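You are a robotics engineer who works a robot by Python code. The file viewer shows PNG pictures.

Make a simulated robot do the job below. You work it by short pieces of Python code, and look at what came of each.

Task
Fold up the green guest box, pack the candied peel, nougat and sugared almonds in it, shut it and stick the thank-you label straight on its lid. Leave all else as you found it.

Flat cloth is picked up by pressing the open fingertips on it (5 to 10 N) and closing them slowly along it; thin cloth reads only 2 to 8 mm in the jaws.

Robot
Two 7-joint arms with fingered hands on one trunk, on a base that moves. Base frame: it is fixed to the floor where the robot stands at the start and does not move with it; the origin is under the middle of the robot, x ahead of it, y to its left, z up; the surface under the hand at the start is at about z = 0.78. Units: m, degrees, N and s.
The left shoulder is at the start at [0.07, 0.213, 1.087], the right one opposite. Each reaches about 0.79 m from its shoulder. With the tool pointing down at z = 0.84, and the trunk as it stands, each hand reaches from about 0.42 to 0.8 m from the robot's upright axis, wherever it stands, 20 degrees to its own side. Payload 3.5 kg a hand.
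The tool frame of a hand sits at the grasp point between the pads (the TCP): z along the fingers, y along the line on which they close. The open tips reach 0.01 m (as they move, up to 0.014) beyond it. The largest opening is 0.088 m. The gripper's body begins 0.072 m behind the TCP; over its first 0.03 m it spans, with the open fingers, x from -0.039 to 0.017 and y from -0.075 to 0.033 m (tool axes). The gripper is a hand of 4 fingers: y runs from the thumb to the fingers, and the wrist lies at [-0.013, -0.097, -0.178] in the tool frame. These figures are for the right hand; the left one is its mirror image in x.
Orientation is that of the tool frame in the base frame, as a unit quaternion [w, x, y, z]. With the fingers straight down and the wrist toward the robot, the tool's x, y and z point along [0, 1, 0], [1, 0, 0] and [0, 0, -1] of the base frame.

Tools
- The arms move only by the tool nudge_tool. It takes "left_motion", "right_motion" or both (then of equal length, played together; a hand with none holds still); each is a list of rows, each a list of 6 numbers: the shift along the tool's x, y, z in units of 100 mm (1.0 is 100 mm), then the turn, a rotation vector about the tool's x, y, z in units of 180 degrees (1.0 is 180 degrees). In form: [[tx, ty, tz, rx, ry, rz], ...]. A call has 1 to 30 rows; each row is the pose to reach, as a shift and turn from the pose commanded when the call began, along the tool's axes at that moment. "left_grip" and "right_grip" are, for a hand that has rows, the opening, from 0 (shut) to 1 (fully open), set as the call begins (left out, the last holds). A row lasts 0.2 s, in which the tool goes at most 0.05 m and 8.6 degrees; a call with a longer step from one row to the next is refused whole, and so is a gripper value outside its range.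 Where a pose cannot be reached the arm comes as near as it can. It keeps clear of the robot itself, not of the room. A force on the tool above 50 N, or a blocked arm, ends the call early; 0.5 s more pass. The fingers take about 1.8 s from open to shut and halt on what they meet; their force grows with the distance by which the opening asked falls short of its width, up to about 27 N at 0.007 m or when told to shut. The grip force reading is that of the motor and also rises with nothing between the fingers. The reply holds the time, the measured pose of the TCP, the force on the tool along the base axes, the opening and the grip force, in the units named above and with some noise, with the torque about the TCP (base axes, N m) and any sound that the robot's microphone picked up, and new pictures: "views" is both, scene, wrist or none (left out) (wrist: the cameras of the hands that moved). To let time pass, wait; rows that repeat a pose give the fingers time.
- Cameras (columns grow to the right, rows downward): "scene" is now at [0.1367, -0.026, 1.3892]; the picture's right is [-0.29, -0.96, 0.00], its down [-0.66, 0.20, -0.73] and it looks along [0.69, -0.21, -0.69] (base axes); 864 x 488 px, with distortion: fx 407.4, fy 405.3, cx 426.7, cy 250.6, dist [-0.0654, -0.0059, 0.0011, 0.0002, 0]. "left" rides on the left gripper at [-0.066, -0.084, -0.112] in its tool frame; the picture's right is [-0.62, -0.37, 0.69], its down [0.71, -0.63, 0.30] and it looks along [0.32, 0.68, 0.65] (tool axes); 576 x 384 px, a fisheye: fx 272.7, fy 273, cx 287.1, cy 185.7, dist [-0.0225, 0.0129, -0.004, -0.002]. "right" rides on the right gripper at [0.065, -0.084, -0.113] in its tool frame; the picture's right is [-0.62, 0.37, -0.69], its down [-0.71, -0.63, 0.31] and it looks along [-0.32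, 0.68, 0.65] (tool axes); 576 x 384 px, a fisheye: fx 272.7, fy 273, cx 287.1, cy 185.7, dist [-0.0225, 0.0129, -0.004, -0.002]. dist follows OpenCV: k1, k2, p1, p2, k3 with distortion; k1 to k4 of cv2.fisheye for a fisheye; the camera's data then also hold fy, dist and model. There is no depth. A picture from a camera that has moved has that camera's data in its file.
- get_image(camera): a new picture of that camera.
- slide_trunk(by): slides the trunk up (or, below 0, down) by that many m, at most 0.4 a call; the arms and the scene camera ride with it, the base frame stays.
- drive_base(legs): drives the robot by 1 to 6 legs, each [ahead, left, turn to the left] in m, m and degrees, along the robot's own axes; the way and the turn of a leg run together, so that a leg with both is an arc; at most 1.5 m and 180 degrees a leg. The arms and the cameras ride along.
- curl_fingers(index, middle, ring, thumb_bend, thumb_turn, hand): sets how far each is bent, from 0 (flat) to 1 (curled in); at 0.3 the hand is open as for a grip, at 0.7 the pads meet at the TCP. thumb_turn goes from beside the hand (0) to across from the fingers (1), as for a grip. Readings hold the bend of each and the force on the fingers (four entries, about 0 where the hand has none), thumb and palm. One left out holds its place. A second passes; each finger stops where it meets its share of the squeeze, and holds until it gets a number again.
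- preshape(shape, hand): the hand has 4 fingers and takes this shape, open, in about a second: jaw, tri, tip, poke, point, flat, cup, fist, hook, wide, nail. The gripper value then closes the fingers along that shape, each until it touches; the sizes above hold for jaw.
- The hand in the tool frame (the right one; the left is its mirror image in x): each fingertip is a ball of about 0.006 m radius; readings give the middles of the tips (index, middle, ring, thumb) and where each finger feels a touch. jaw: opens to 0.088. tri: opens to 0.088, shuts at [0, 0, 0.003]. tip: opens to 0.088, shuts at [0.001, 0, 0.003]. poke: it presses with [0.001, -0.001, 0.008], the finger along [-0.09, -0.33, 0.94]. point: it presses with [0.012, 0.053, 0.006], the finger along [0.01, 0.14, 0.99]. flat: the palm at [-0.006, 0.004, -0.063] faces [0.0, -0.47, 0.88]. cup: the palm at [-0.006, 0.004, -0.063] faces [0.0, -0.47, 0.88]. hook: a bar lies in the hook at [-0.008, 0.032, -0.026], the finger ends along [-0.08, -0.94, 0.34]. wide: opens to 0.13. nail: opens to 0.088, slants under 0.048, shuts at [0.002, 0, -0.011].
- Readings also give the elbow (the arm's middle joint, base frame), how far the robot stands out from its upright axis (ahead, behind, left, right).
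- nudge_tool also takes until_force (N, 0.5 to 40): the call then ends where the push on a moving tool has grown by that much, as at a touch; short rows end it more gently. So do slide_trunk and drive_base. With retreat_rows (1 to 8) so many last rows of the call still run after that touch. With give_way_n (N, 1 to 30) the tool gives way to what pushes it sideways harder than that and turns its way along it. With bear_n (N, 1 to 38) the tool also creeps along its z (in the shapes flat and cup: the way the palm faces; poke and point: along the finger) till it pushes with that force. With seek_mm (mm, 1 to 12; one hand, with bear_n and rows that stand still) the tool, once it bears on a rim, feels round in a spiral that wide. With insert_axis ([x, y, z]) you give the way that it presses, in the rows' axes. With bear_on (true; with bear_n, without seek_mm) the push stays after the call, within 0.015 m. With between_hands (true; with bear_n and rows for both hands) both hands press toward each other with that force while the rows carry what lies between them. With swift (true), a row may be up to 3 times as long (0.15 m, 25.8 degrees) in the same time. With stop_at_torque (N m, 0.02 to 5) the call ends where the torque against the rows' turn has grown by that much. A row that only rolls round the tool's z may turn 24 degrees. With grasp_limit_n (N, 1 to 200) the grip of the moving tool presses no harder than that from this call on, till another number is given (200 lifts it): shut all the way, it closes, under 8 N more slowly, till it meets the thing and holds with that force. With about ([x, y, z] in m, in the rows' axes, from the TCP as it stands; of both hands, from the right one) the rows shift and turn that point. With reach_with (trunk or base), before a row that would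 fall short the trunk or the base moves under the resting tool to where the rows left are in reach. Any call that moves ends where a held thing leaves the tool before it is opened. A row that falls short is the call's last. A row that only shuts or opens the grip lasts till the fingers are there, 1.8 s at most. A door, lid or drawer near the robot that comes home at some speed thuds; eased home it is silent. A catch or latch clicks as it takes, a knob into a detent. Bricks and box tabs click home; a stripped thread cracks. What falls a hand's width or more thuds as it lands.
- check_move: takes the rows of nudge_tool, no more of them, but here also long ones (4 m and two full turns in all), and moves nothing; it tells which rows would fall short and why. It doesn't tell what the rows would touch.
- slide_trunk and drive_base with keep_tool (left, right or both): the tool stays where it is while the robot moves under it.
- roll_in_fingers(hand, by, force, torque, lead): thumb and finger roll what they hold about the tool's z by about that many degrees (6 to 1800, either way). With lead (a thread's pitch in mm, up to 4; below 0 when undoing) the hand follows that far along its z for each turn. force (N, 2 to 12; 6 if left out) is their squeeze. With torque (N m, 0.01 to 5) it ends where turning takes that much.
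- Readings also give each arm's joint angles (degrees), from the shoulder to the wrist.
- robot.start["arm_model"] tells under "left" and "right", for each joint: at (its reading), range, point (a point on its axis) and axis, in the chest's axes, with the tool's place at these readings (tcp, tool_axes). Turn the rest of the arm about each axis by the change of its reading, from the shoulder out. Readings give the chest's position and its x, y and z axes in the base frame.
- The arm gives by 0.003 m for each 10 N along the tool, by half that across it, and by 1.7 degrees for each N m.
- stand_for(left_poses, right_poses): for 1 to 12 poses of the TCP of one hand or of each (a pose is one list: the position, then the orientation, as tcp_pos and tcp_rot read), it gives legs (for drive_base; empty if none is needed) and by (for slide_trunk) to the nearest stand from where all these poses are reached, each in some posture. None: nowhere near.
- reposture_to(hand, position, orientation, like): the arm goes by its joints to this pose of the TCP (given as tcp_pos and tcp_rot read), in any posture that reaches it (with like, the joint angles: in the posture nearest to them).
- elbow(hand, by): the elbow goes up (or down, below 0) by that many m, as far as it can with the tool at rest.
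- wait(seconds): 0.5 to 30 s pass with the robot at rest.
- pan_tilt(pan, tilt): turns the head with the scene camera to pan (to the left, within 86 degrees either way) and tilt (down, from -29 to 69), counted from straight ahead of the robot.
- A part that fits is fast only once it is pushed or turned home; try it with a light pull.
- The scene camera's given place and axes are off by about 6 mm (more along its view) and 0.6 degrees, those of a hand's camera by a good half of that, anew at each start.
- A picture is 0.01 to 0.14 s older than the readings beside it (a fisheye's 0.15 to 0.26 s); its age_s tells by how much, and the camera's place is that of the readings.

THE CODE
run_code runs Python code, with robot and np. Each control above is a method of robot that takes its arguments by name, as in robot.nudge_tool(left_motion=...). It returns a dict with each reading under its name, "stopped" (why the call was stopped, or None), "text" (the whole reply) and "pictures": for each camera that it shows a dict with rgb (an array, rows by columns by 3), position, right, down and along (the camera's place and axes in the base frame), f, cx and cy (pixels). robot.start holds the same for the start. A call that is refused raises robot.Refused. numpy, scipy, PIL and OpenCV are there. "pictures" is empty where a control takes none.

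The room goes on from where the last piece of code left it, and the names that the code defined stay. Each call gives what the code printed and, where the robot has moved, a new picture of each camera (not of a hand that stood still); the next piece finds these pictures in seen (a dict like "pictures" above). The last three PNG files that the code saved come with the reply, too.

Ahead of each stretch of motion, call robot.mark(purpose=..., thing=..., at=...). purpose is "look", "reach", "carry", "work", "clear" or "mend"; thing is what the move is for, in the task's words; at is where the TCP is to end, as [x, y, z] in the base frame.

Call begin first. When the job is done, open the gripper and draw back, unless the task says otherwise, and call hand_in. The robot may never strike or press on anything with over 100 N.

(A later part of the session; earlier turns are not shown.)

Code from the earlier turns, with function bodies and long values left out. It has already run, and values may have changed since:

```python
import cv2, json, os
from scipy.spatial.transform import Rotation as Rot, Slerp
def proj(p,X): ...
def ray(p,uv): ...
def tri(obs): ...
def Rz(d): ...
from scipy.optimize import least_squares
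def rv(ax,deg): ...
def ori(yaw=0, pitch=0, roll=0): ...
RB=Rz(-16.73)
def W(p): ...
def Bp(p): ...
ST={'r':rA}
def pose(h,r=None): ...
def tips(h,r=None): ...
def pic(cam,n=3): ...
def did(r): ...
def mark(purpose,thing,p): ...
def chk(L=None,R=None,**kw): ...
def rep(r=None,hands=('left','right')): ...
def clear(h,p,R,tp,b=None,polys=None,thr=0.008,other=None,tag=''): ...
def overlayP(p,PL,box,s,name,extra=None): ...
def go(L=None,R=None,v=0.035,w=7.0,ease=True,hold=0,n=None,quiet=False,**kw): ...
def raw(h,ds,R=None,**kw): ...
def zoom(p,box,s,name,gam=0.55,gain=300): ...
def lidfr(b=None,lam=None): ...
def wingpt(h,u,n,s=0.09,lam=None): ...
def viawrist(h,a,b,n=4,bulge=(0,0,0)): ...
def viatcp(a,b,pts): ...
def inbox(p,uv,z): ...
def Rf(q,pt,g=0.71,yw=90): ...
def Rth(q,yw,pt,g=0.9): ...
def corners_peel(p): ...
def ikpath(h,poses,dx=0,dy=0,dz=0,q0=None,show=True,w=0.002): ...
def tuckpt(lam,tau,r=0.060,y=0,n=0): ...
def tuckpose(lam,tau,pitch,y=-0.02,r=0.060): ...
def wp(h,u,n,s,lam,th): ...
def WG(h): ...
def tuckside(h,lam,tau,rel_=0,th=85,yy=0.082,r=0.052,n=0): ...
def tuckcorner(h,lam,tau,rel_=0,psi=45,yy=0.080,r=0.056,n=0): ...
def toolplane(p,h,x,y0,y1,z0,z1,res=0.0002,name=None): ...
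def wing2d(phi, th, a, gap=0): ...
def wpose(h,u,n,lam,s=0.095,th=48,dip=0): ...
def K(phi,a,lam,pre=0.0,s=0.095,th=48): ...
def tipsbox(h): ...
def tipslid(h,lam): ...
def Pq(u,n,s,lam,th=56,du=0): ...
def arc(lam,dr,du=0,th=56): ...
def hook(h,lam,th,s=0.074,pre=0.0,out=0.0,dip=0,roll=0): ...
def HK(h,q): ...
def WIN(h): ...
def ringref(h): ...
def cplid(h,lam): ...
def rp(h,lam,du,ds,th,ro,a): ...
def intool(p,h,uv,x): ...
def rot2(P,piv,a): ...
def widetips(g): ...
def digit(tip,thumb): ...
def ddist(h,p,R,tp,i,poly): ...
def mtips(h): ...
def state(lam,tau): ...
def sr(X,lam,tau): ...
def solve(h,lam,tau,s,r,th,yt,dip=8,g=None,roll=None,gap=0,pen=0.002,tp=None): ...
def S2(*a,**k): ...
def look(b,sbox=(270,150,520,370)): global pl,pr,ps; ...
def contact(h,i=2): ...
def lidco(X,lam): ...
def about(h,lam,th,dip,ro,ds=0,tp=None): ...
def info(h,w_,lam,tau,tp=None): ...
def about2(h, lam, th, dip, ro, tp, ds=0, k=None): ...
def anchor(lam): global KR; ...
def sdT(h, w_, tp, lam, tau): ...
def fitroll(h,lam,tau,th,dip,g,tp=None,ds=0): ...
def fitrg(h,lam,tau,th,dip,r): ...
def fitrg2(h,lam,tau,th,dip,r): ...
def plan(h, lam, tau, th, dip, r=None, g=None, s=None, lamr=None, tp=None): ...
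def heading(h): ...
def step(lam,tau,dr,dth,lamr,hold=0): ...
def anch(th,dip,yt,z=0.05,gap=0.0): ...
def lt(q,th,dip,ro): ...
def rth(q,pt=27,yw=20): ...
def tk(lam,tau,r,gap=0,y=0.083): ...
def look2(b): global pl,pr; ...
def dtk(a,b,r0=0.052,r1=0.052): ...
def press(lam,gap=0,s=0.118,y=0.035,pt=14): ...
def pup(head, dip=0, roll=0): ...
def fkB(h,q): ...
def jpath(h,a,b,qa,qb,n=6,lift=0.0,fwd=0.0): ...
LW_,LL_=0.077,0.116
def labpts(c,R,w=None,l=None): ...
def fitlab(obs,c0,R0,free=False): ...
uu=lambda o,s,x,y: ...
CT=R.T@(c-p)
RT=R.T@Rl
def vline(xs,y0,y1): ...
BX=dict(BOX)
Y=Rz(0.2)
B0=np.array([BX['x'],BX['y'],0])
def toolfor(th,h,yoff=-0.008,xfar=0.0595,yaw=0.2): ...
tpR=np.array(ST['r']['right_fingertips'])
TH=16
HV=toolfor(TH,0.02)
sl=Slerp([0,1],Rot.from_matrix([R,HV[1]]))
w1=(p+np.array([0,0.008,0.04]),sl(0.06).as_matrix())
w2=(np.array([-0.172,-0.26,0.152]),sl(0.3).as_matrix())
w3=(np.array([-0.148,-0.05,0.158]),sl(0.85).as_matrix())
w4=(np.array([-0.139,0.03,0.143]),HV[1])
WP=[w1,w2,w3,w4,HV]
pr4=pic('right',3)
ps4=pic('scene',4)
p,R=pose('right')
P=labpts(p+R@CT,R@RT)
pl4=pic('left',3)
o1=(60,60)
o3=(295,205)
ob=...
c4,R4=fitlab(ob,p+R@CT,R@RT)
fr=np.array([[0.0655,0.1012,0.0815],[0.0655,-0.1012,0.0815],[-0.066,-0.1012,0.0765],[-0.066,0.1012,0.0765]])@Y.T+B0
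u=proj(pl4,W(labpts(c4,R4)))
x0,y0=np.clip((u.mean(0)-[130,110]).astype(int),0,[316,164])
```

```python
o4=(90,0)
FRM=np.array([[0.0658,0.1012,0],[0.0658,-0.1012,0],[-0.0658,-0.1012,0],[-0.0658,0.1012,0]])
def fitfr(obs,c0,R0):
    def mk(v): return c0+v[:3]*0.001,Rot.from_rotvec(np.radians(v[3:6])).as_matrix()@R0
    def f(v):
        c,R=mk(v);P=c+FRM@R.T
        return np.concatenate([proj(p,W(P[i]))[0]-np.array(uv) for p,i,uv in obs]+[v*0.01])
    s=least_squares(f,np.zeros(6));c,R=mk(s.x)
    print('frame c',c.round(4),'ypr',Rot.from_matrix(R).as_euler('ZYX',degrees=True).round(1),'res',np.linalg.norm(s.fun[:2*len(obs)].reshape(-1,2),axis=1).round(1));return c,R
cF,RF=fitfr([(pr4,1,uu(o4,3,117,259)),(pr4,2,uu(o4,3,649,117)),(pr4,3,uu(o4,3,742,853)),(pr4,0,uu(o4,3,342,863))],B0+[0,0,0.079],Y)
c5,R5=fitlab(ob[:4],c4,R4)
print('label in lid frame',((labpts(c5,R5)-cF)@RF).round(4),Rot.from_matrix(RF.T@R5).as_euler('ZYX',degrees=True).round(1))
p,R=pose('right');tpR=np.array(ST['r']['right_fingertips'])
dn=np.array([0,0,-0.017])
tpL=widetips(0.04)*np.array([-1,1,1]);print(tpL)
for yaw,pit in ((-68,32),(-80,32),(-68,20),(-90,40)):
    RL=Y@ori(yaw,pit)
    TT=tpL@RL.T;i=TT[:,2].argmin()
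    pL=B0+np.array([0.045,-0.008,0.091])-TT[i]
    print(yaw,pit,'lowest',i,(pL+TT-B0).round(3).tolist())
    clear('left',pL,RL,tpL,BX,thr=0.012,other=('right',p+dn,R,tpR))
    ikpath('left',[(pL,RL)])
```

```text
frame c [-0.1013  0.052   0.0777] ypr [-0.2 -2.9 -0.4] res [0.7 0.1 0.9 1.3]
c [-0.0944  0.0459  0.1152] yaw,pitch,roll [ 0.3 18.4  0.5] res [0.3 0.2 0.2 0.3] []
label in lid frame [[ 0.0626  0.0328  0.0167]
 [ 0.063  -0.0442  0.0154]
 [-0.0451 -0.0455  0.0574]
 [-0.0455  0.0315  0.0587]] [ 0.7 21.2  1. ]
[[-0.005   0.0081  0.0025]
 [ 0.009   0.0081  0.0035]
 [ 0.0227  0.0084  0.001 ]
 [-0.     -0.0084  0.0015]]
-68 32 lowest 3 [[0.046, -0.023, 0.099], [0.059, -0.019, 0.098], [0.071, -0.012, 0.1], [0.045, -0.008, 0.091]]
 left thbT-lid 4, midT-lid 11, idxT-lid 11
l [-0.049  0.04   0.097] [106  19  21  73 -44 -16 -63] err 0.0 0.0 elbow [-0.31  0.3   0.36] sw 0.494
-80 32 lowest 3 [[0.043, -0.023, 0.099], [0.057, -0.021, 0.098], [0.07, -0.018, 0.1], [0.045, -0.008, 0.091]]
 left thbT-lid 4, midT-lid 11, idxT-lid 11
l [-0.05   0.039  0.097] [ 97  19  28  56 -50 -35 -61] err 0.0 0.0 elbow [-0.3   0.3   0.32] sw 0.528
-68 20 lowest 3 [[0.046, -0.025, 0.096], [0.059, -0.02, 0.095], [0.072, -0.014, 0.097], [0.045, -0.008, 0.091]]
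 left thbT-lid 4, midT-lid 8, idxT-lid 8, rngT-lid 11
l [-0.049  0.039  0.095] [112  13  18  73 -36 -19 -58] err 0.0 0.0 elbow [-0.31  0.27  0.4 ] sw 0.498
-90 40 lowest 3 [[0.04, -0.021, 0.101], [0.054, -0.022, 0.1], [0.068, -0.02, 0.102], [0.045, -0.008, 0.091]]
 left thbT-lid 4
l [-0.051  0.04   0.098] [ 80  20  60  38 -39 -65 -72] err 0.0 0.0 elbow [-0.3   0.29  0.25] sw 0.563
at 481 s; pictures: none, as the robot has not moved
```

```python
p,R=pose('right')
Rc=Rz(-0.4)@rv([1,0,0],-0.6)
piv=B0+np.array([0.0,-0.008,0.116])
pn=piv+Rc@(p-piv)+np.array([-0.002,0.001,-0.0175]);Rn=Rc@R
clear('right',pn,Rn,tpR,BX,thr=0.014)
RL=Y@ori(-68,32);TT=tpL@RL.T
pLa=B0+np.array([0.044,-0.007,0.104])-TT[3]
pL0,RL0=pose('left')
mark('carry','thank-you label',pn)
go(L=[(B0+np.array([0.042,0.035,0.142]),RL),(pLa+np.array([0,0.004,0.016]),RL),(pLa,RL)],R=[(pn,Rn)],n=12,hold=2,left_grip=0.04)
print(tips('left')-B0);print(tips('right')-B0)
pr5=pic('right',3);ps5=pic('scene',3);pl5=pic('left',2)
zoom(pr5,(60,40,400,330),3,'a.png',gam=0.8,gain=270);zoom(ps5,(295,205,495,360),5,'b.png',gam=0.8,gain=270)
```

```text
right mid-F 12, rng-F 13
t 483.7 stopped: None
left p [-0.0508  0.038   0.1089] ypr [-68.1  32.2   0.2] F [ 0.5 -0.6  1. ] w 0.0052 ff [0.0, 0.0, 0.0, 0.1, 0.1, 0.1] q [108.  19.  20.  75. -45. -15. -63.]
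right p [-0.1388  0.0493  0.1129] ypr [-143.6  -69.1    9. ] F [-0.2 -0.4  0.3] w 0.0001 ff [18.8, 5.7, 2.5, 0.1, 27.0, 0.0] q [106.   8.  76. 105.  65.  19. 157.]
  > left_mean force: [-0.1, -0.18, -0.16]
  > right_mean force: [0.32, -0.18, 0.26]
  > right_touch: [[0.0058, -0.0011, 0.0032], [-0.0085, -0.0035, 0.0025], [-0.0231, -0.0056, -0.0014], [-0.0007, -0.0016, 0.0016]]
[[ 0.0436 -0.0253  0.1107]
 [ 0.0573 -0.02    0.1108]
 [ 0.0692 -0.0139  0.1136]
 [ 0.0437 -0.0099  0.1035]]
[[-0.038  -0.0078  0.1098]
 [-0.0431  0.0045  0.1113]
 [-0.053   0.0161  0.1135]
 [-0.0389 -0.0032  0.1167]]
at 484 s; pictures: scene, right, left, a.png, b.png
```

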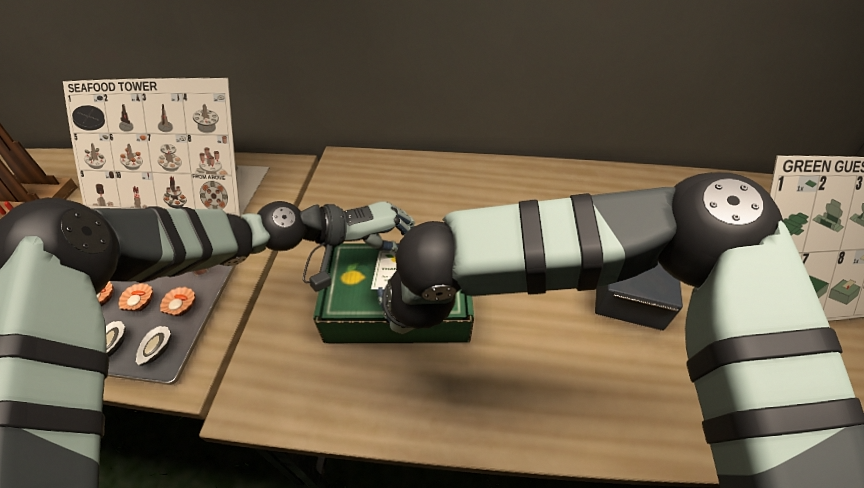

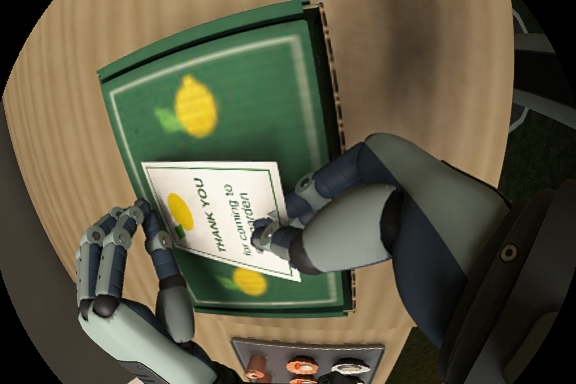

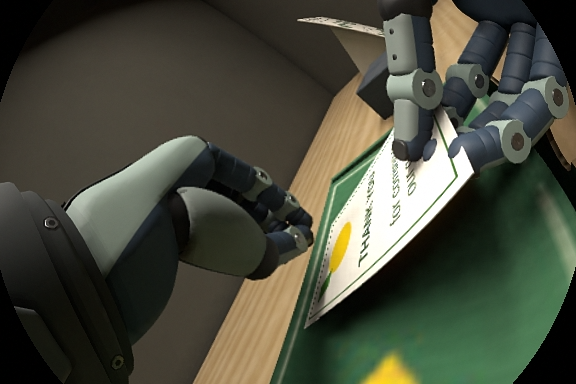

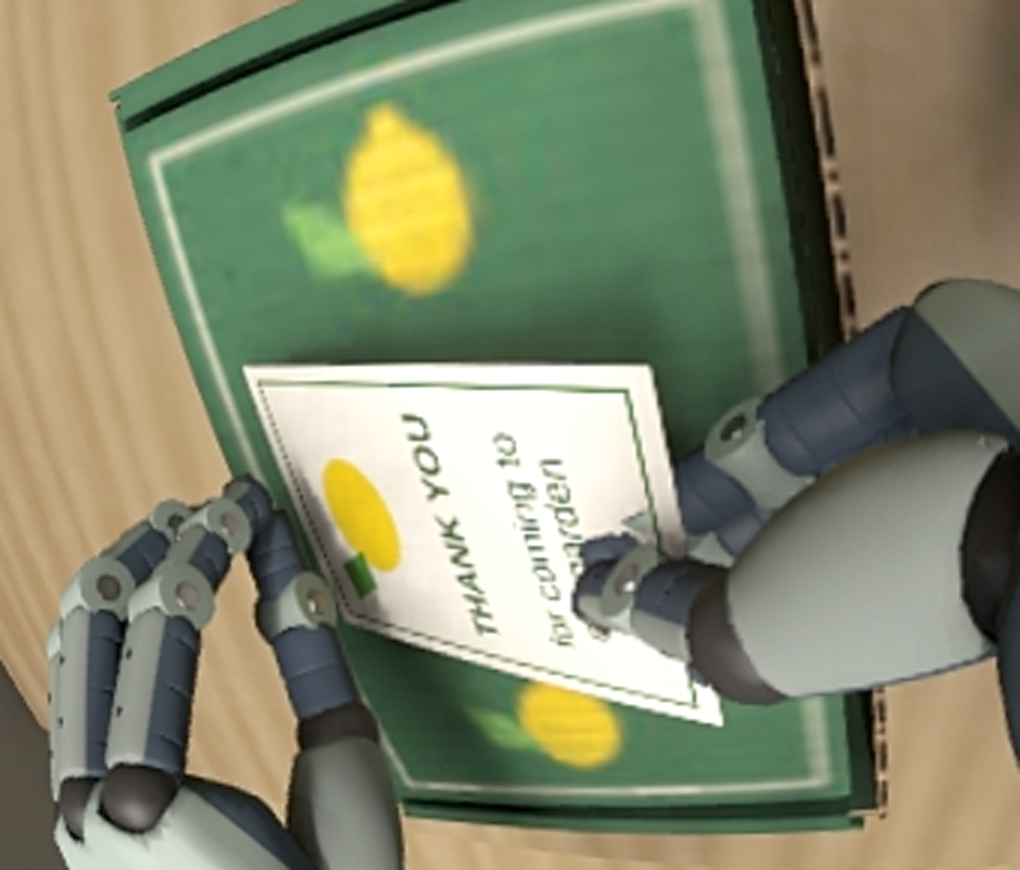

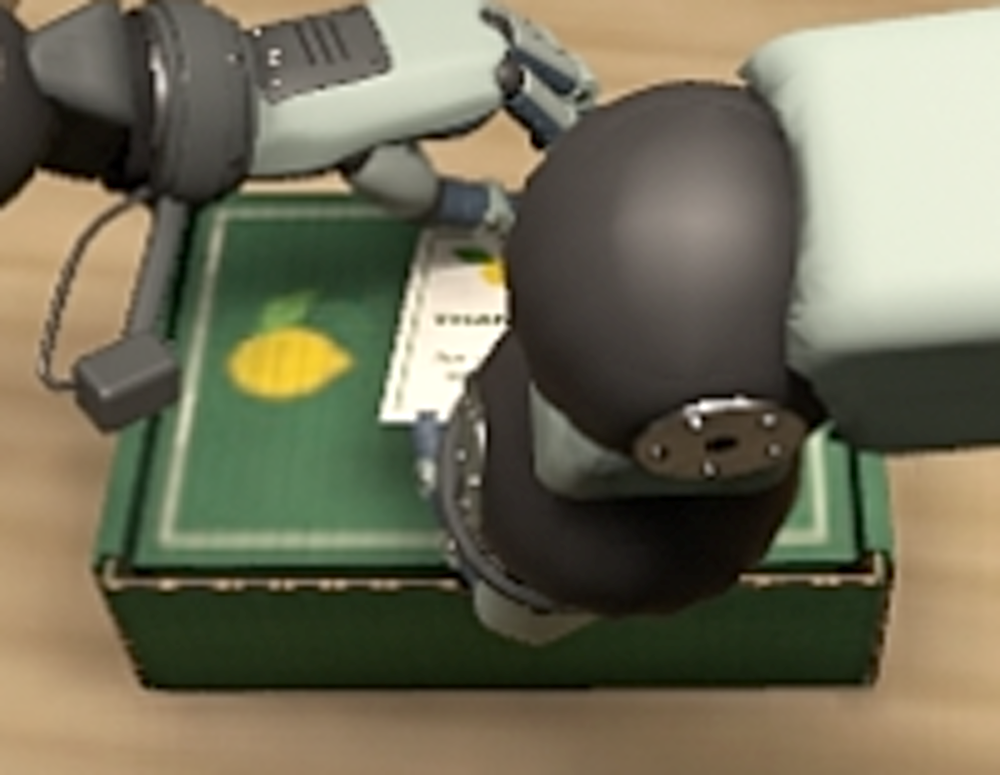

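```python
o5=(60,40)
cF,RF=fitfr([(pr5,1,uu(o5,3,154,160)),(pr5,2,(298,38.5)),(pr5,3,uu(o5,3,820,779)),(pr5,0,uu(o5,3,414,785))],B0+[0,0,0.079],Y)
c5,R5=fitlab([(pr5,1,uu(o5,3,244,366)),(pr5,2,uu(o5,3,650,365)),(pr5,3,uu(o5,3,724,725)),(pr5,0,uu(o5,3,346,622))],c4,R4)
print('label in lid frame',((labpts(c5,R5)-cF)@RF).round(4),Rot.from_matrix(RF.T@R5).as_euler('ZYX',degrees=True).round(1))
tl=tips('left');print((proj(pr5,W(tl))-o5+.5)*3)
th=tl[3];ln=np.array([th,th-[0,0,0.019]])
overlayP(pr5,{'v':ln,'l':labpts(c5,R5)},(90,140,230,280),7,'a.png')
overlayP(pl5,{'v':ln,'l':labpts(c5,R5)},(250,160,420,340),5,'b.png')
```

```text
frame c [-0.0995  0.0535  0.0769] ypr [-0.5 -2.8 -1. ] res [0.3 0.3 0.5 0.3]
c [-0.0954  0.0464  0.0968] yaw,pitch,roll [-0.5 18.5 -0.1] res [0.3 0.2 0.2 0.3] []
label in lid frame [[ 0.0592  0.0314 -0.0009]
 [ 0.0592 -0.0455 -0.0021]
 [-0.0489 -0.0463  0.0399]
 [-0.0489  0.0307  0.0411]] [ 0.4 21.2  1. ]
[[234.8468 504.5117]
 [202.712  528.2399]
 [173.9713 558.441 ]
 [277.6145 546.7687]]
at 484 s; pictures: a.png, b.png
```

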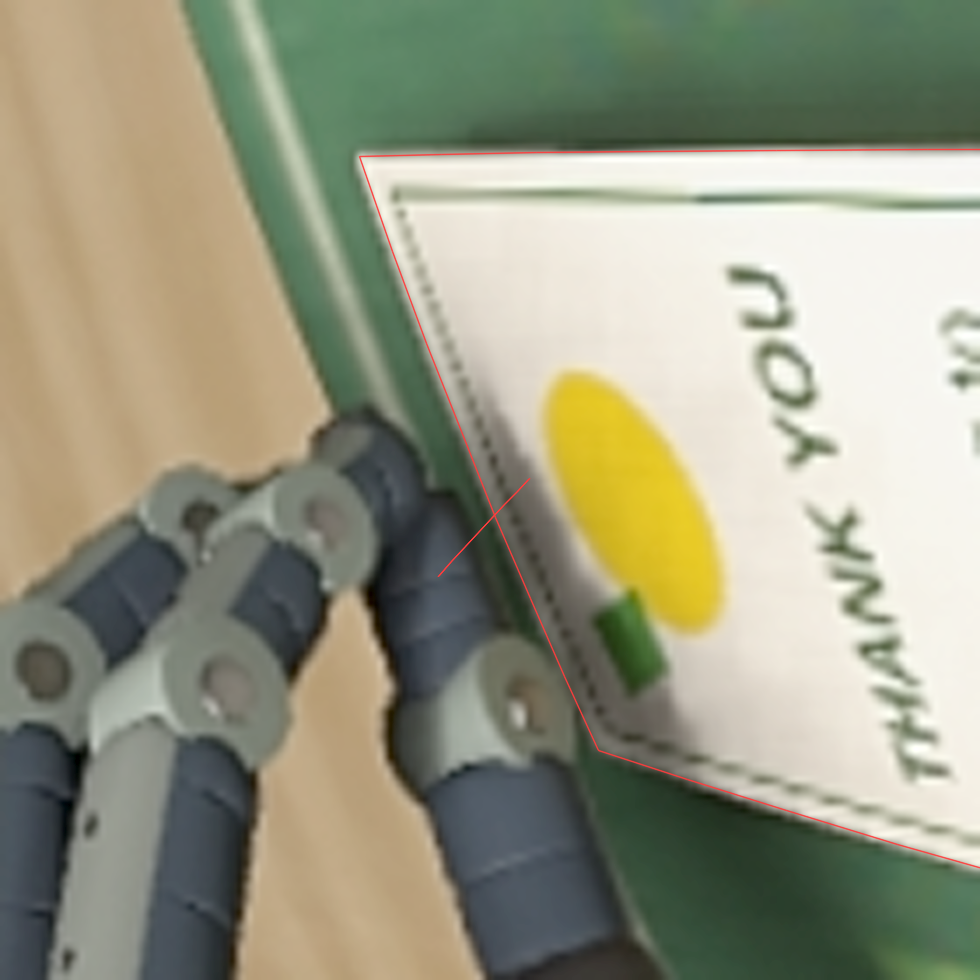

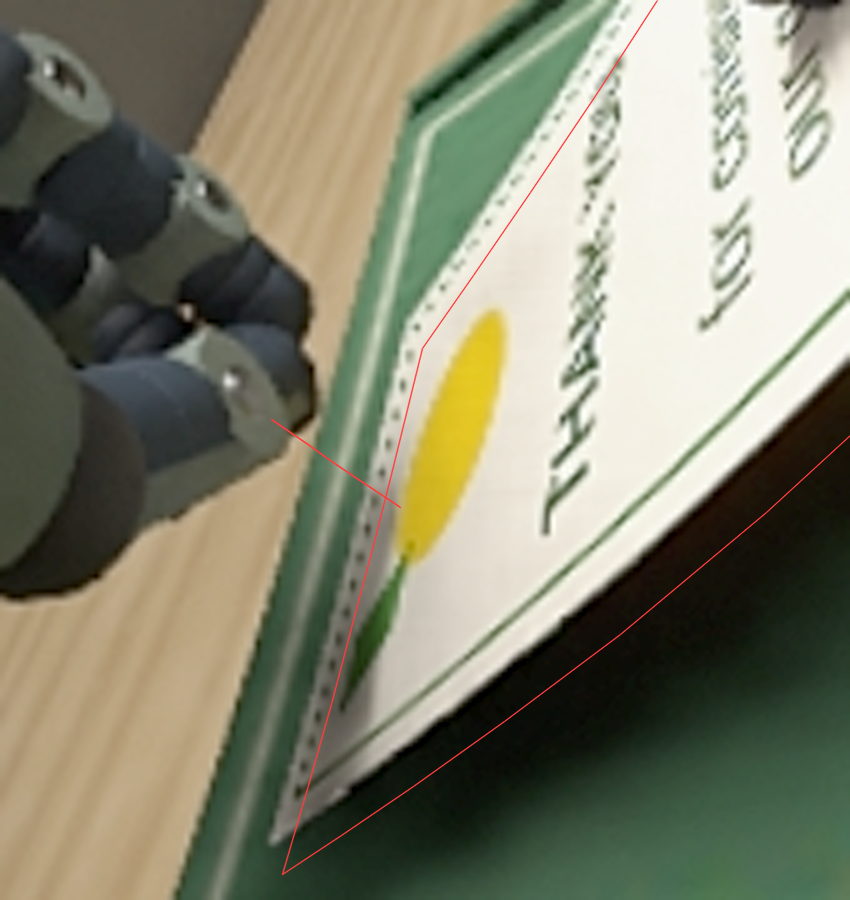

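```python
pL,RL_=pose('left')
mark('work','thank-you label',pL+[0,0,-0.014])
d=np.array([0.001,0.001,-0.02])
r=raw('left',[d*u for u in (0.2,0.4,0.5,0.6,0.7,0.8,0.9,1.0)],until_force=3.0)
print(tips('left')-B0,r.get('left_touch'));rep(r,['right'])
pr6=pic('right',2);pl6=pic('left',2)
overlayP(pr6,{'l':labpts(c5,R5)},(90,130,330,300),4,'a.png')
for g in (0.08,0.12):
    p,R=pose('right')
    for dd in ([0,0,0],[-0.012,0,0.003],[-0.025,0,0.006],[-0.045,0,0.012]):
        clear('right',p+dd,R,widetips(g),BX,thr=0.014,tag=str((g,dd)))
```

```text
t 485.5 stopped: stopped in row 6 (left hand): the force on the tool changed by as much as was asked; the commanded pose now lies on the row's line, as far along as the tool got
left p [-0.0487  0.0394  0.0974] ypr [-68.1  32.1   0.3] F [ 0.6 -0.7  1.5] w 0.0045 ff [0.0, 0.0, 0.1, 0.0, 2.1, 0.0] q [106.  19.  20.  74. -45. -15. -64.]
  > left_touch: [-, -, -, [-0.002, -0.0119, 0.0101]]
  > right_touch: [[0.006, -0.0017, 0.0026], [-0.0073, -0.0033, 0.0032], [-0.022, -0.0059, -0.0012], [0.0004, -0.002, 0.0022]]
[[ 0.0457 -0.024   0.0992]
 [ 0.0598 -0.0187  0.0995]
 [ 0.0713 -0.0126  0.1021]
 [ 0.0458 -0.0086  0.092 ]] [None, None, None, [-0.002, -0.0119, 0.0101]]
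t 485.5 stopped: stopped in row 6 (left hand): the force on the tool changed by as much as was asked; the commanded pose now lies on the row's line, as far along as the tool got
right p [-0.139   0.0494  0.1129] ypr [-143.8  -69.     8.9] F [-1.1  0.7 -0.9] w 0.0001 ff [19.6, 4.8, 2.3, 0.0, 26.1, 0.0] q [106.   8.  76. 105.  65.  19. 157.]
  > left_touch: [-, -, -, [-0.002, -0.0119, 0.0101]]
  > right_touch: [[0.006, -0.0017, 0.0026], [-0.0073, -0.0033, 0.0032], [-0.022, -0.0059, -0.0012], [0.0004, -0.002, 0.0022]]
(0.08, [0, 0, 0]) right mid-F 2, rng-F 4, mid-lid 7, mid-tuck 8, rng-tuck 9, rng-lid 9, midT-lid 10, rngT-lid 10, idx-F 11
(0.08, [-0.012, 0, 0.003]) right mid-F 5, rng-F 8, rngT-F 8, idx-F 11, mid-lid 13, mid-tuck 13, midT-F 14, midT-lid 14, midT-tuck 14
(0.08, [-0.025, 0, 0.006]) right mid-F 12, midT-F 12, rngT-F 13, idx-F 14
(0.08, [-0.045, 0, 0.012]) right 
(0.12, [0, 0, 0]) right mid-F 0, rng-F 3, mid-lid 6, mid-tuck 6, rng-lid 8, rng-tuck 8, midT-lid 8, rngT-lid 8, rngT-tuck 9
(0.12, [-0.012, 0, 0.003]) right mid-F 3, rngT-F 6, rng-F 7, idx-F 9, midT-F 11, midT-lid 11, midT-tuck 11, mid-lid 12, mid-tuck 12
(0.12, [-0.025, 0, 0.006]) right midT-F 10, mid-F 11, rngT-F 11, idx-F 12, idxT-F 13
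(0.12, [-0.045, 0, 0.012]) right
at 485 s; pictures: scene, left, a.png
```

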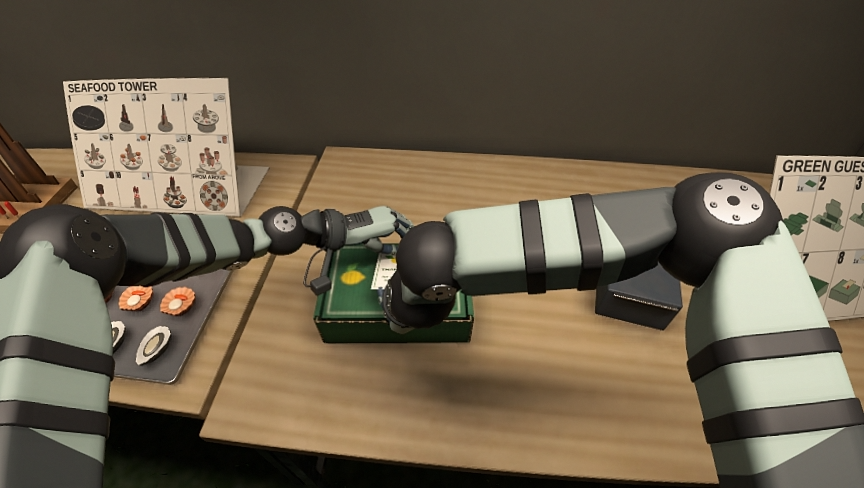

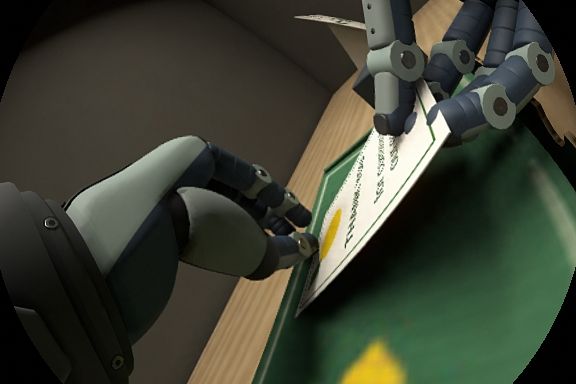

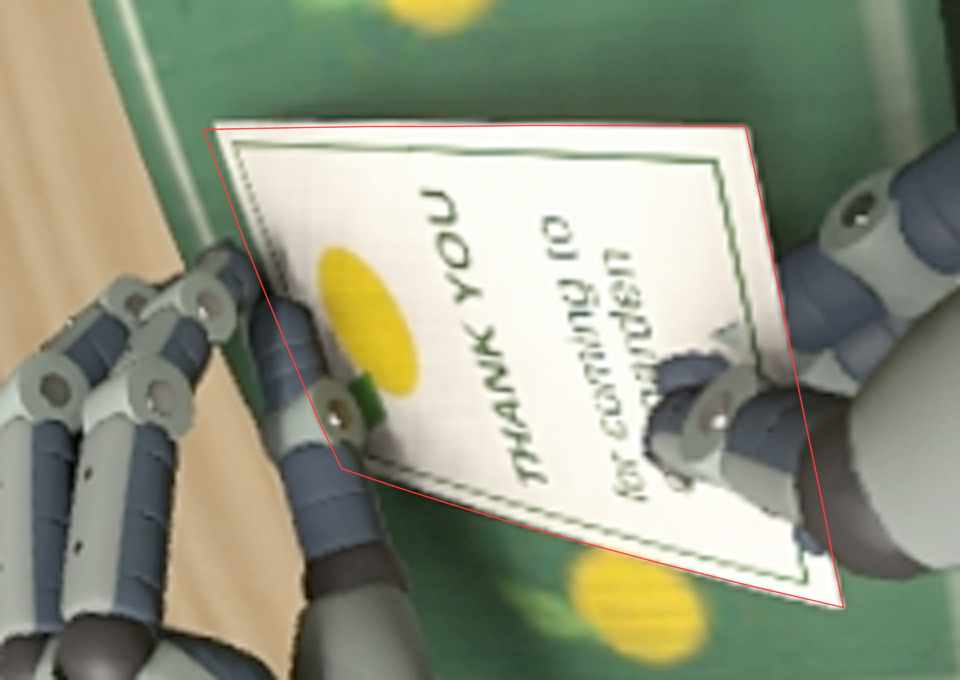

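```python
p,R=pose('right');pL,RL_=pose('left')
dR=[[0,0,0],[0,0,0.0005],[0,0,0.001],[-0.004,0,0.002],[-0.011,0,0.0035],[-0.02,0,0.0055],[-0.032,0,0.009],[-0.047,-0.003,0.014],[-0.062,-0.008,0.02],[-0.072,-0.012,0.025]]
dL=[[0,0,-z] for z in (0.001,0.002,0.0025,0.003,0.003,0.0032,0.004,0.005,0.0055,0.0055)]
ikpath('right',[(p+dR[-1],R)])
mk_=lambda ds,R:[list(map(float,np.r_[R.T@np.asarray(d)/0.1,0,0,0])) for d in ds]
mark('clear','thank-you label',p+dR[-1])
r=did(robot.nudge_tool(left_motion=mk_(dL,RL_),right_motion=mk_(dR,R),right_grip=0.08));rep(r)
print(tips('left')-B0)
pr7=pic('right',2);pl7=pic('left',2)
zoom(pr7,(60,20,400,330),3,'a.png',gam=0.8,gain=270)
```

```text
r [-0.211  0.037  0.138] [102  10  89 121  82  21 170] err 0.004 1.9 elbow [-0.29 -0.24  0.38] sw 0.324
t 488.9 stopped: None
left p [-0.0487  0.0418  0.0949] ypr [-68.1  32.1   0.3] F [-0.5  1.7  8.5] w 0.0057 ff [0.0, 0.0, 0.1, 0.0, 7.4, 0.2] q [106.  19.  20.  73. -46. -15. -64.]
right p [-0.2084  0.0368  0.1374] ypr [-143.6  -69.1    9. ] F [-0.6 -0.3  0.7] w 0.0119 ff [0.0, 0.0, 0.1, 0.0, 0.1, 0.1] q [103.   9.  89. 121.  84.  21. 174.]
  > left_touch: [-, -, -, [-0.0033, -0.0127, 0.0097]]
[[ 0.0457 -0.0216  0.0967]
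 [ 0.0598 -0.0163  0.097 ]
 [ 0.0713 -0.0102  0.0996]
 [ 0.0451 -0.0056  0.0881]]
at 489 s; pictures: scene, right, left, a.png
```

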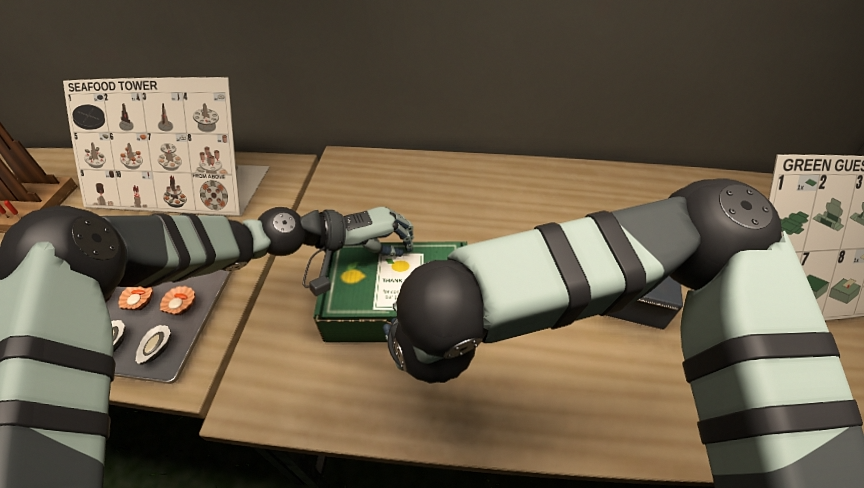

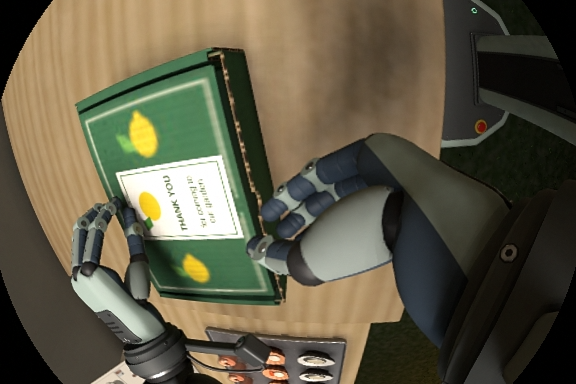

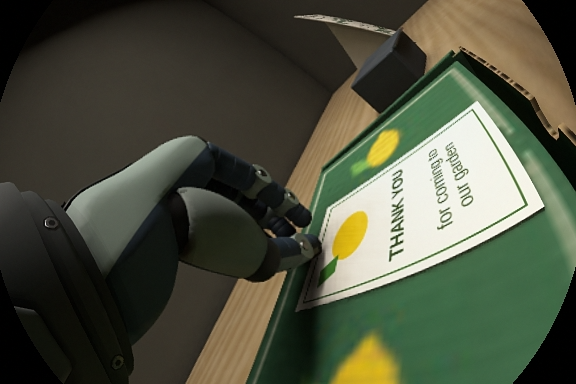

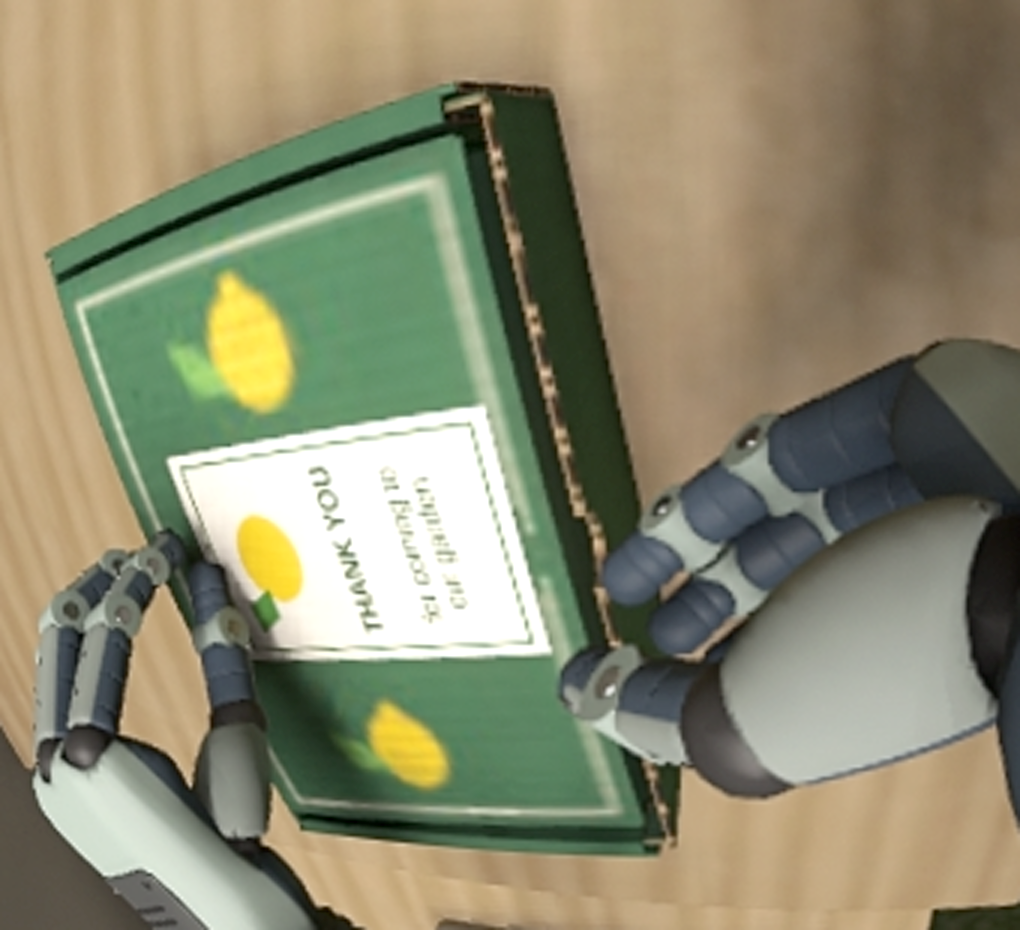

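```python
o7=(60,20)
cF,RF=fitfr([(pr7,1,uu(o7,3,79,303)),(pr7,2,uu(o7,3,436,182)),(pr7,3,uu(o7,3,621,814)),(pr7,0,uu(o7,3,300,802))],B0+[0,0,0.079],Y)
Q=np.array([uu(o7,3,167,457),uu(o7,3,484,405),uu(o7,3,553,654)])
d=ray(pr7,Q);o=pr7['position'];n=RB@RF[:,2];t=((W(cF)-o)@n)/(d@n);P=(Bp(o+d*t[:,None])-cF)@RF
print(P.round(4),'long edge',np.degrees(np.arctan2(*(P[0]-P[1])[[1,0]])).round(1),'front edge',np.degrees(np.arctan2(-(P[2]-P[1])[0],(P[2]-P[1])[1])).round(1))
p,R=pose('right');pL,RL_=pose('left')
RW=[(p+np.array([0.0,-0.06,0.02]),Rz(-6)@R),(np.array([-0.215,-0.16,0.19]),Rz(-16)@R)]
ikpath('right',RW)
ikpath('left',[(pL+[-0.045,0,0],RL_),(pL+[-0.088,0,0],RL_)])
tpL=np.array(ST['r']['left_fingertips'])
for dx,dz in ((-0.045,-0.003),(-0.085,-0.005)): clear('left',pL+[dx,0,dz],RL_,tpL,BX,thr=0.015,other=('right',RW[0][0],RW[0][1],widetips(0.3)))
```

```text
frame c [-0.1014  0.0531  0.0794] ypr [-0.3 -1.5 -0.6] res [0.6 0.7 1.  0.8]
[[ 0.0487 -0.0465  0.    ]
 [-0.0635 -0.0448  0.    ]
 [-0.0622  0.0315 -0.    ]] long edge -0.9 front edge -1.0
r [-0.208 -0.023  0.157] [106  22  90 128  82  16 170] err 0.008 3.7 elbow [-0.31 -0.3   0.39] sw 0.299
r [-0.215 -0.16   0.19 ] [118  47  86 141  82   7 170] err 0.006 2.5 elbow [-0.39 -0.41  0.42] sw 0.248
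l [-0.094  0.042  0.095] [112  21  17  87 -46  -9 -70] err 0.0 0.0 elbow [-0.32  0.31  0.39] sw 0.453
l [-0.137  0.042  0.095] [116  23  14 100 -47  -4 -76] err 0.0 0.0 elbow [-0.33  0.32  0.41] sw 0.412
 left thbT-lid -1, idxT-lid 8, midT-lid 9, rngT-lid 12, thb-lid 14
 left thbT-lid -1, idxT-lid 8, midT-lid 8, rngT-lid 11, thb-lid 14
at 489 s; pictures: none, as the robot has not moved
```

```python
p,R=pose('right');pL,RL_=pose('left')
RW=[(np.array([-0.205,-0.05,0.168]),sl(0.72).as_matrix()),(np.array([-0.2,-0.2,0.2]),sl(0.35).as_matrix())]
ikpath('right',RW)
x1=pL[0]-0.050
mark('work','thank-you label',[x1,0.040,0.092])
go(L=[(np.array([pL[0]-0.002,0.040,0.102]),RL_),(np.array([pL[0]-0.025,0.040,0.105]),RL_),(np.array([x1,0.040,0.1015]),RL_)],R=RW,n=12,right_grip=0.6)
r=raw('left',[[0,0,-z] for z in (0.003,0.005,0.0065,0.008,0.0095,0.011,0.0125,0.014)],until_force=7)
r=did(robot.wait(seconds=0.6));rep(r,['left']);print(tips('left')-B0)
```

```text
r [-0.205 -0.05   0.168] [105  29  91 135  82  22 170] err 0.006 2.6 elbow [-0.32 -0.33  0.39] sw 0.272
r [-0.2 -0.2  0.2] [ 98  63 105 142  82  18 152] err 0.012 2.5 elbow [-0.43 -0.46  0.35] sw 0.245
t 489.6 stopped: None
left p [-0.0499  0.0412  0.0962] ypr [-68.1  32.1   0.3] F [0.1 1.3 5.6] w 0.0036 ff [0.1, 0.0, 0.1, 0.0, 5.5, 0.0] q [107.  19.  20.  74. -46. -15. -64.]
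right p [-0.2086  0.0356  0.1377] ypr [-143.6  -69.     8.8] F [-0.2  0.4 -1.2] w 0.0361 ff [0.0, 0.1, 0.1, 0.1, 0.1, 0.0] q [103.   9.  89. 121.  84.  21. 174.]
  > left_touch: [-, -, -, [-0.0015, -0.0121, 0.0099]]
  > right hand out of reach, approached as far as the arm can: row 1 (row 1: joint 5, 7 at its end (1 is at the shoulder); short by 0.008 m and 1.0 degrees)
t 491.4 stopped: stopped in row 5 (left hand): the force on the tool changed by as much as was asked; the commanded pose now lies on the row's line, as far along as the tool got
left p [-0.0497  0.0403  0.0947] ypr [-68.1  32.1   0.3] F [ 0.9 -0.   5.9] w 0.0039 ff [0.0, 0.1, 0.0, 0.0, 5.8, 0.1] q [106.  19.  20.  74. -46. -15. -64.]
  > left_touch: [-, -, -, [-0.0029, -0.0113, 0.0108]]
t 492.0 stopped: None
left p [-0.0497  0.0398  0.0946] ypr [-68.1  32.1   0.3] F [ 0.2 -0.9  5.6] w 0.0061 ff [0.0, 0.0, 0.0, 0.1, 5.7, 0.0] q [106.  19.  20.  73. -46. -15. -64.]
  > left_mean force: [0.32, -0.33, 5.34]
  > left_touch: [-, -, -, [-0.0031, -0.0115, 0.0098]]
  > right_mean force: [0.21, 0.06, -0.21]
[[ 0.0448 -0.0235  0.0964]
 [ 0.0588 -0.0183  0.0967]
 [ 0.0704 -0.0121  0.0993]
 [ 0.0447 -0.0066  0.0874]]
at 492 s; pictures: scene, right
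```

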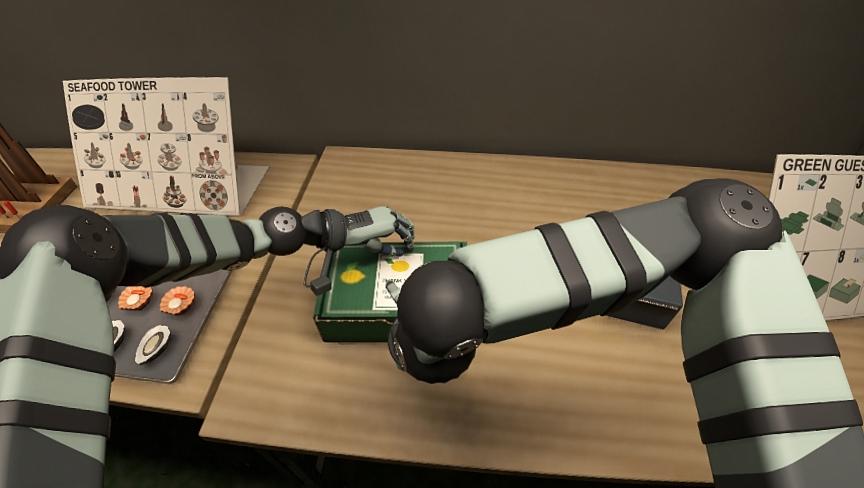

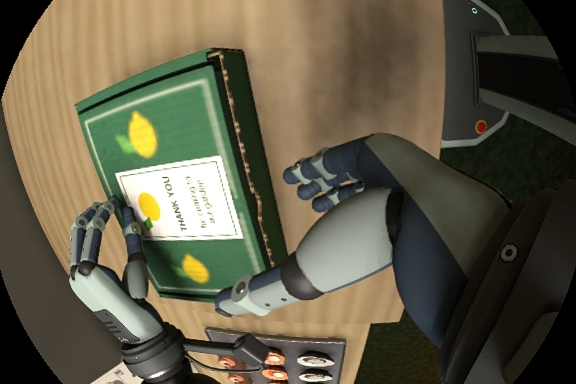

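```python
qa=np.array(ST['r']['right_joint angles'],float);qb=np.array([118,48,76,128,52,10,125.])
RW=[fkB('right',qa*(1-t)+qb*t) for t in np.linspace(0,1,7)[1:]]
p,R=pose('right');p0,R0=fkB('right',qa);print(p0-p)
RW=[(a-(p0-p),b@R0.T@R) for a,b in RW]
for a,b in RW:
    print(a.round(3),b[:,2].round(2),b[:,1].round(2));clear('right',a,b,widetips(0.6),BX,thr=0.03,other=('left',pose('left')[0]+[-0.05,0,0],RL_,tpL))
chk(R=RW,n=12);
```

```text
[-0.0024  0.0008  0.0009]
[-0.193  0.014  0.145] [ 0.82  0.46 -0.36] [-0.28 -0.23 -0.93]
 right idxT-F 23, midT-F 26
[-0.18  -0.006  0.154] [ 0.8   0.49 -0.35] [-0.26 -0.24 -0.94]
 right idxT-F 24, midT-F 25, rngT-F 30
[-0.17  -0.025  0.166] [ 0.78  0.54 -0.33] [-0.23 -0.24 -0.94]
 right 
[-0.162 -0.043  0.179] [ 0.76  0.58 -0.29] [-0.19 -0.24 -0.95]
 right 
[-0.156 -0.06   0.195] [ 0.74  0.63 -0.25] [-0.14 -0.22 -0.97]
 right 
[-0.153 -0.075  0.213] [ 0.71  0.68 -0.18] [-0.07 -0.19 -0.98]
 right 
every row is in reach
at 492 s; pictures: scene
```

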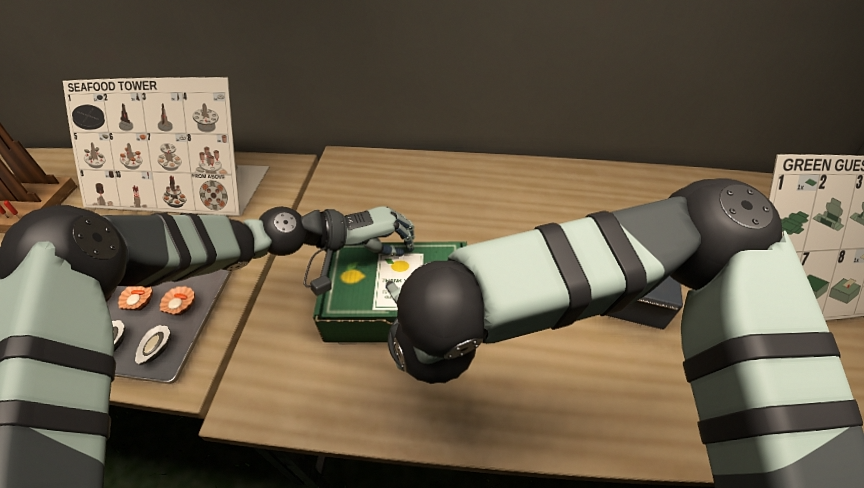

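```python
qc=np.array([120,76,66,132,42,14,108.])
RW2=RW[:4]+[(a-(p0-p),b@R0.T@R) for a,b in [fkB('right',(qa/3+qb*2/3)*(1-t)+qc*t) for t in (0.33,0.66,1.0)]]
print([a.round(3).tolist() for a,b in RW2])
pL,RL_=pose('left');x1=pL[0]-0.049
LWp=[(np.array([pL[0]-0.002,0.040,0.103]),RL_),(np.array([pL[0]-0.025,0.040,0.106]),RL_),(np.array([x1,0.040,0.102]),RL_)]
r=chk(L=LWp,R=RW2,n=14)
assert 'every row is in reach' in r['text'] and 'short' not in r['text']
mark('work','thank-you label',[x1,0.040,0.092])
r=go(L=LWp,R=RW2,n=14)
assert abs(pose('left')[0][0]-x1)<0.005
r=raw('left',[[0,0,-z] for z in (0.003,0.005,0.0065,0.008,0.0095,0.011,0.0125,0.014,0.0155)],until_force=8)
print(tips('left')-B0)
```

```text
[[-0.193, 0.014, 0.145], [-0.18, -0.006, 0.154], [-0.17, -0.025, 0.166], [-0.162, -0.043, 0.179], [-0.145, -0.103, 0.189], [-0.14, -0.159, 0.197], [-0.144, -0.212, 0.204]]
every row is in reach
t 495.9 stopped: None
left p [-0.0977  0.0371  0.0995] ypr [-68.1  32.1   0.3] F [ 0.1 -0.3  0.4] w 0.0053 ff [0.0, 0.0, 0.1, 0.0, 0.1, 0.0] q [114.  21.  16.  90. -46.  -8. -70.]
right p [-0.1438 -0.2101  0.2003] ypr [-75.4 -85.6  72.5] F [ 0.8 -0.1 -0.3] w 0.0784 ff [0.0, 0.1, 0.1, 0.0, 0.0, 0.1] q [110.  76.  77. 132.  45.  15. 108.]
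t 498.4 stopped: stopped in row 9 (left hand): the force on the tool changed by as much as was asked; the commanded pose now lies on the row's line, as far along as the tool got
left p [-0.0987  0.0375  0.0925] ypr [-68.2  32.2   0.3] F [0.7 0.1 5.9] w 0.0049 ff [0.0, 0.1, 0.0, 0.1, 5.3, 0.0] q [112.  21.  16.  90. -47.  -8. -71.]
  > left_touch: [-, -, -, [-0.0021, -0.011, 0.0104]]
[[-0.0043 -0.0258  0.0943]
 [ 0.0098 -0.0206  0.0946]
 [ 0.0213 -0.0145  0.0972]
 [-0.0042 -0.0104  0.0865]]
at 498 s; pictures: scene, right, left
```

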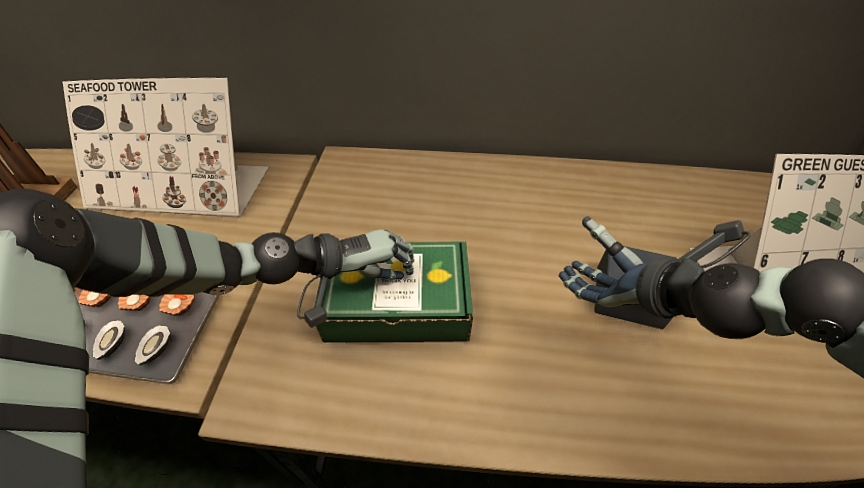

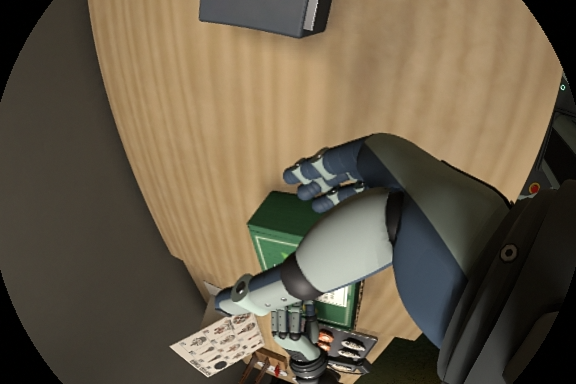

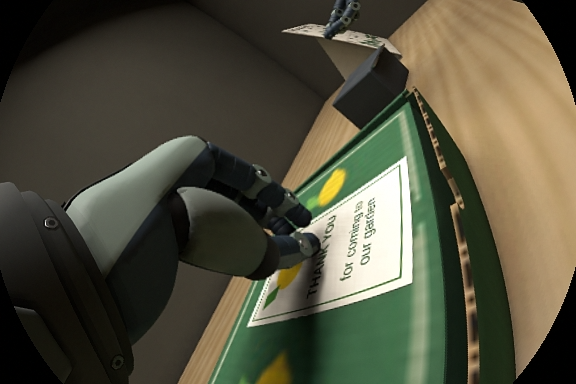

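```python
psA=pic('scene',4)
pL,RL_=pose('left');mark('work','thank-you label',pL+[-0.01,0,0])
r=raw('left',[[0,0,-0.0012],[0,0,-0.0022],[0,0,-0.0022],[0,0,-0.0022],[0,0,-0.0022],[0,0,-0.001],[-0.002,0,0],[-0.006,0,-0.0002],[-0.011,0,-0.0004]])
print(tips('left')-B0)
psB=pic('scene',4)
zoom(psA,(305,232,485,350),5,'a.png',gam=0.8,gain=270);zoom(psB,(305,232,485,350),5,'b.png',gam=0.8,gain=270)
def sh(a,b,box):
    A=cv2.cvtColor(a['rgb'][box[1]:box[3],box[0]:box[2]].astype(np.float32),cv2.COLOR_RGB2GRAY);Bm=cv2.cvtColor(b['rgb'][box[1]:box[3],box[0]:box[2]].astype(np.float32),cv2.COLOR_RGB2GRAY)
    M=np.eye(2,3,dtype=np.float32);_,M=cv2.findTransformECC(A,Bm,M,cv2.MOTION_TRANSLATION,(3,100,1e-5),None,3);return M[:,2].round(2)
print('label',sh(psA,psB,(368,290,428,311)),'box',sh(psA,psB,(430,258,478,345)),'dispenser',sh(psA,psB,(590,305,680,335)),'table',sh(psA,psB,(195,400,240,450)))
```

```text
t 500.7 stopped: None
left p [-0.1069  0.0385  0.094 ] ypr [-68.1  32.4   0.6] F [ 2.9 -0.2  9.3] w 0.0049 ff [0.1, 0.0, 0.1, 0.1, 7.9, 0.0] q [113.  21.  15.  93. -47.  -6. -72.]
  > left_touch: [-, -, -, [-0.001, -0.0126, 0.0096]]
[[-0.0124 -0.0249  0.0958]
 [ 0.0016 -0.0196  0.0962]
 [ 0.0131 -0.0134  0.0989]
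 [-0.0102 -0.0091  0.0862]]
label [0.13 0.22] box [0.07 0.03] dispenser [0.1  0.04] table [ 0.06 -0.01]
at 501 s; pictures: scene, left, a.png, b.png
```

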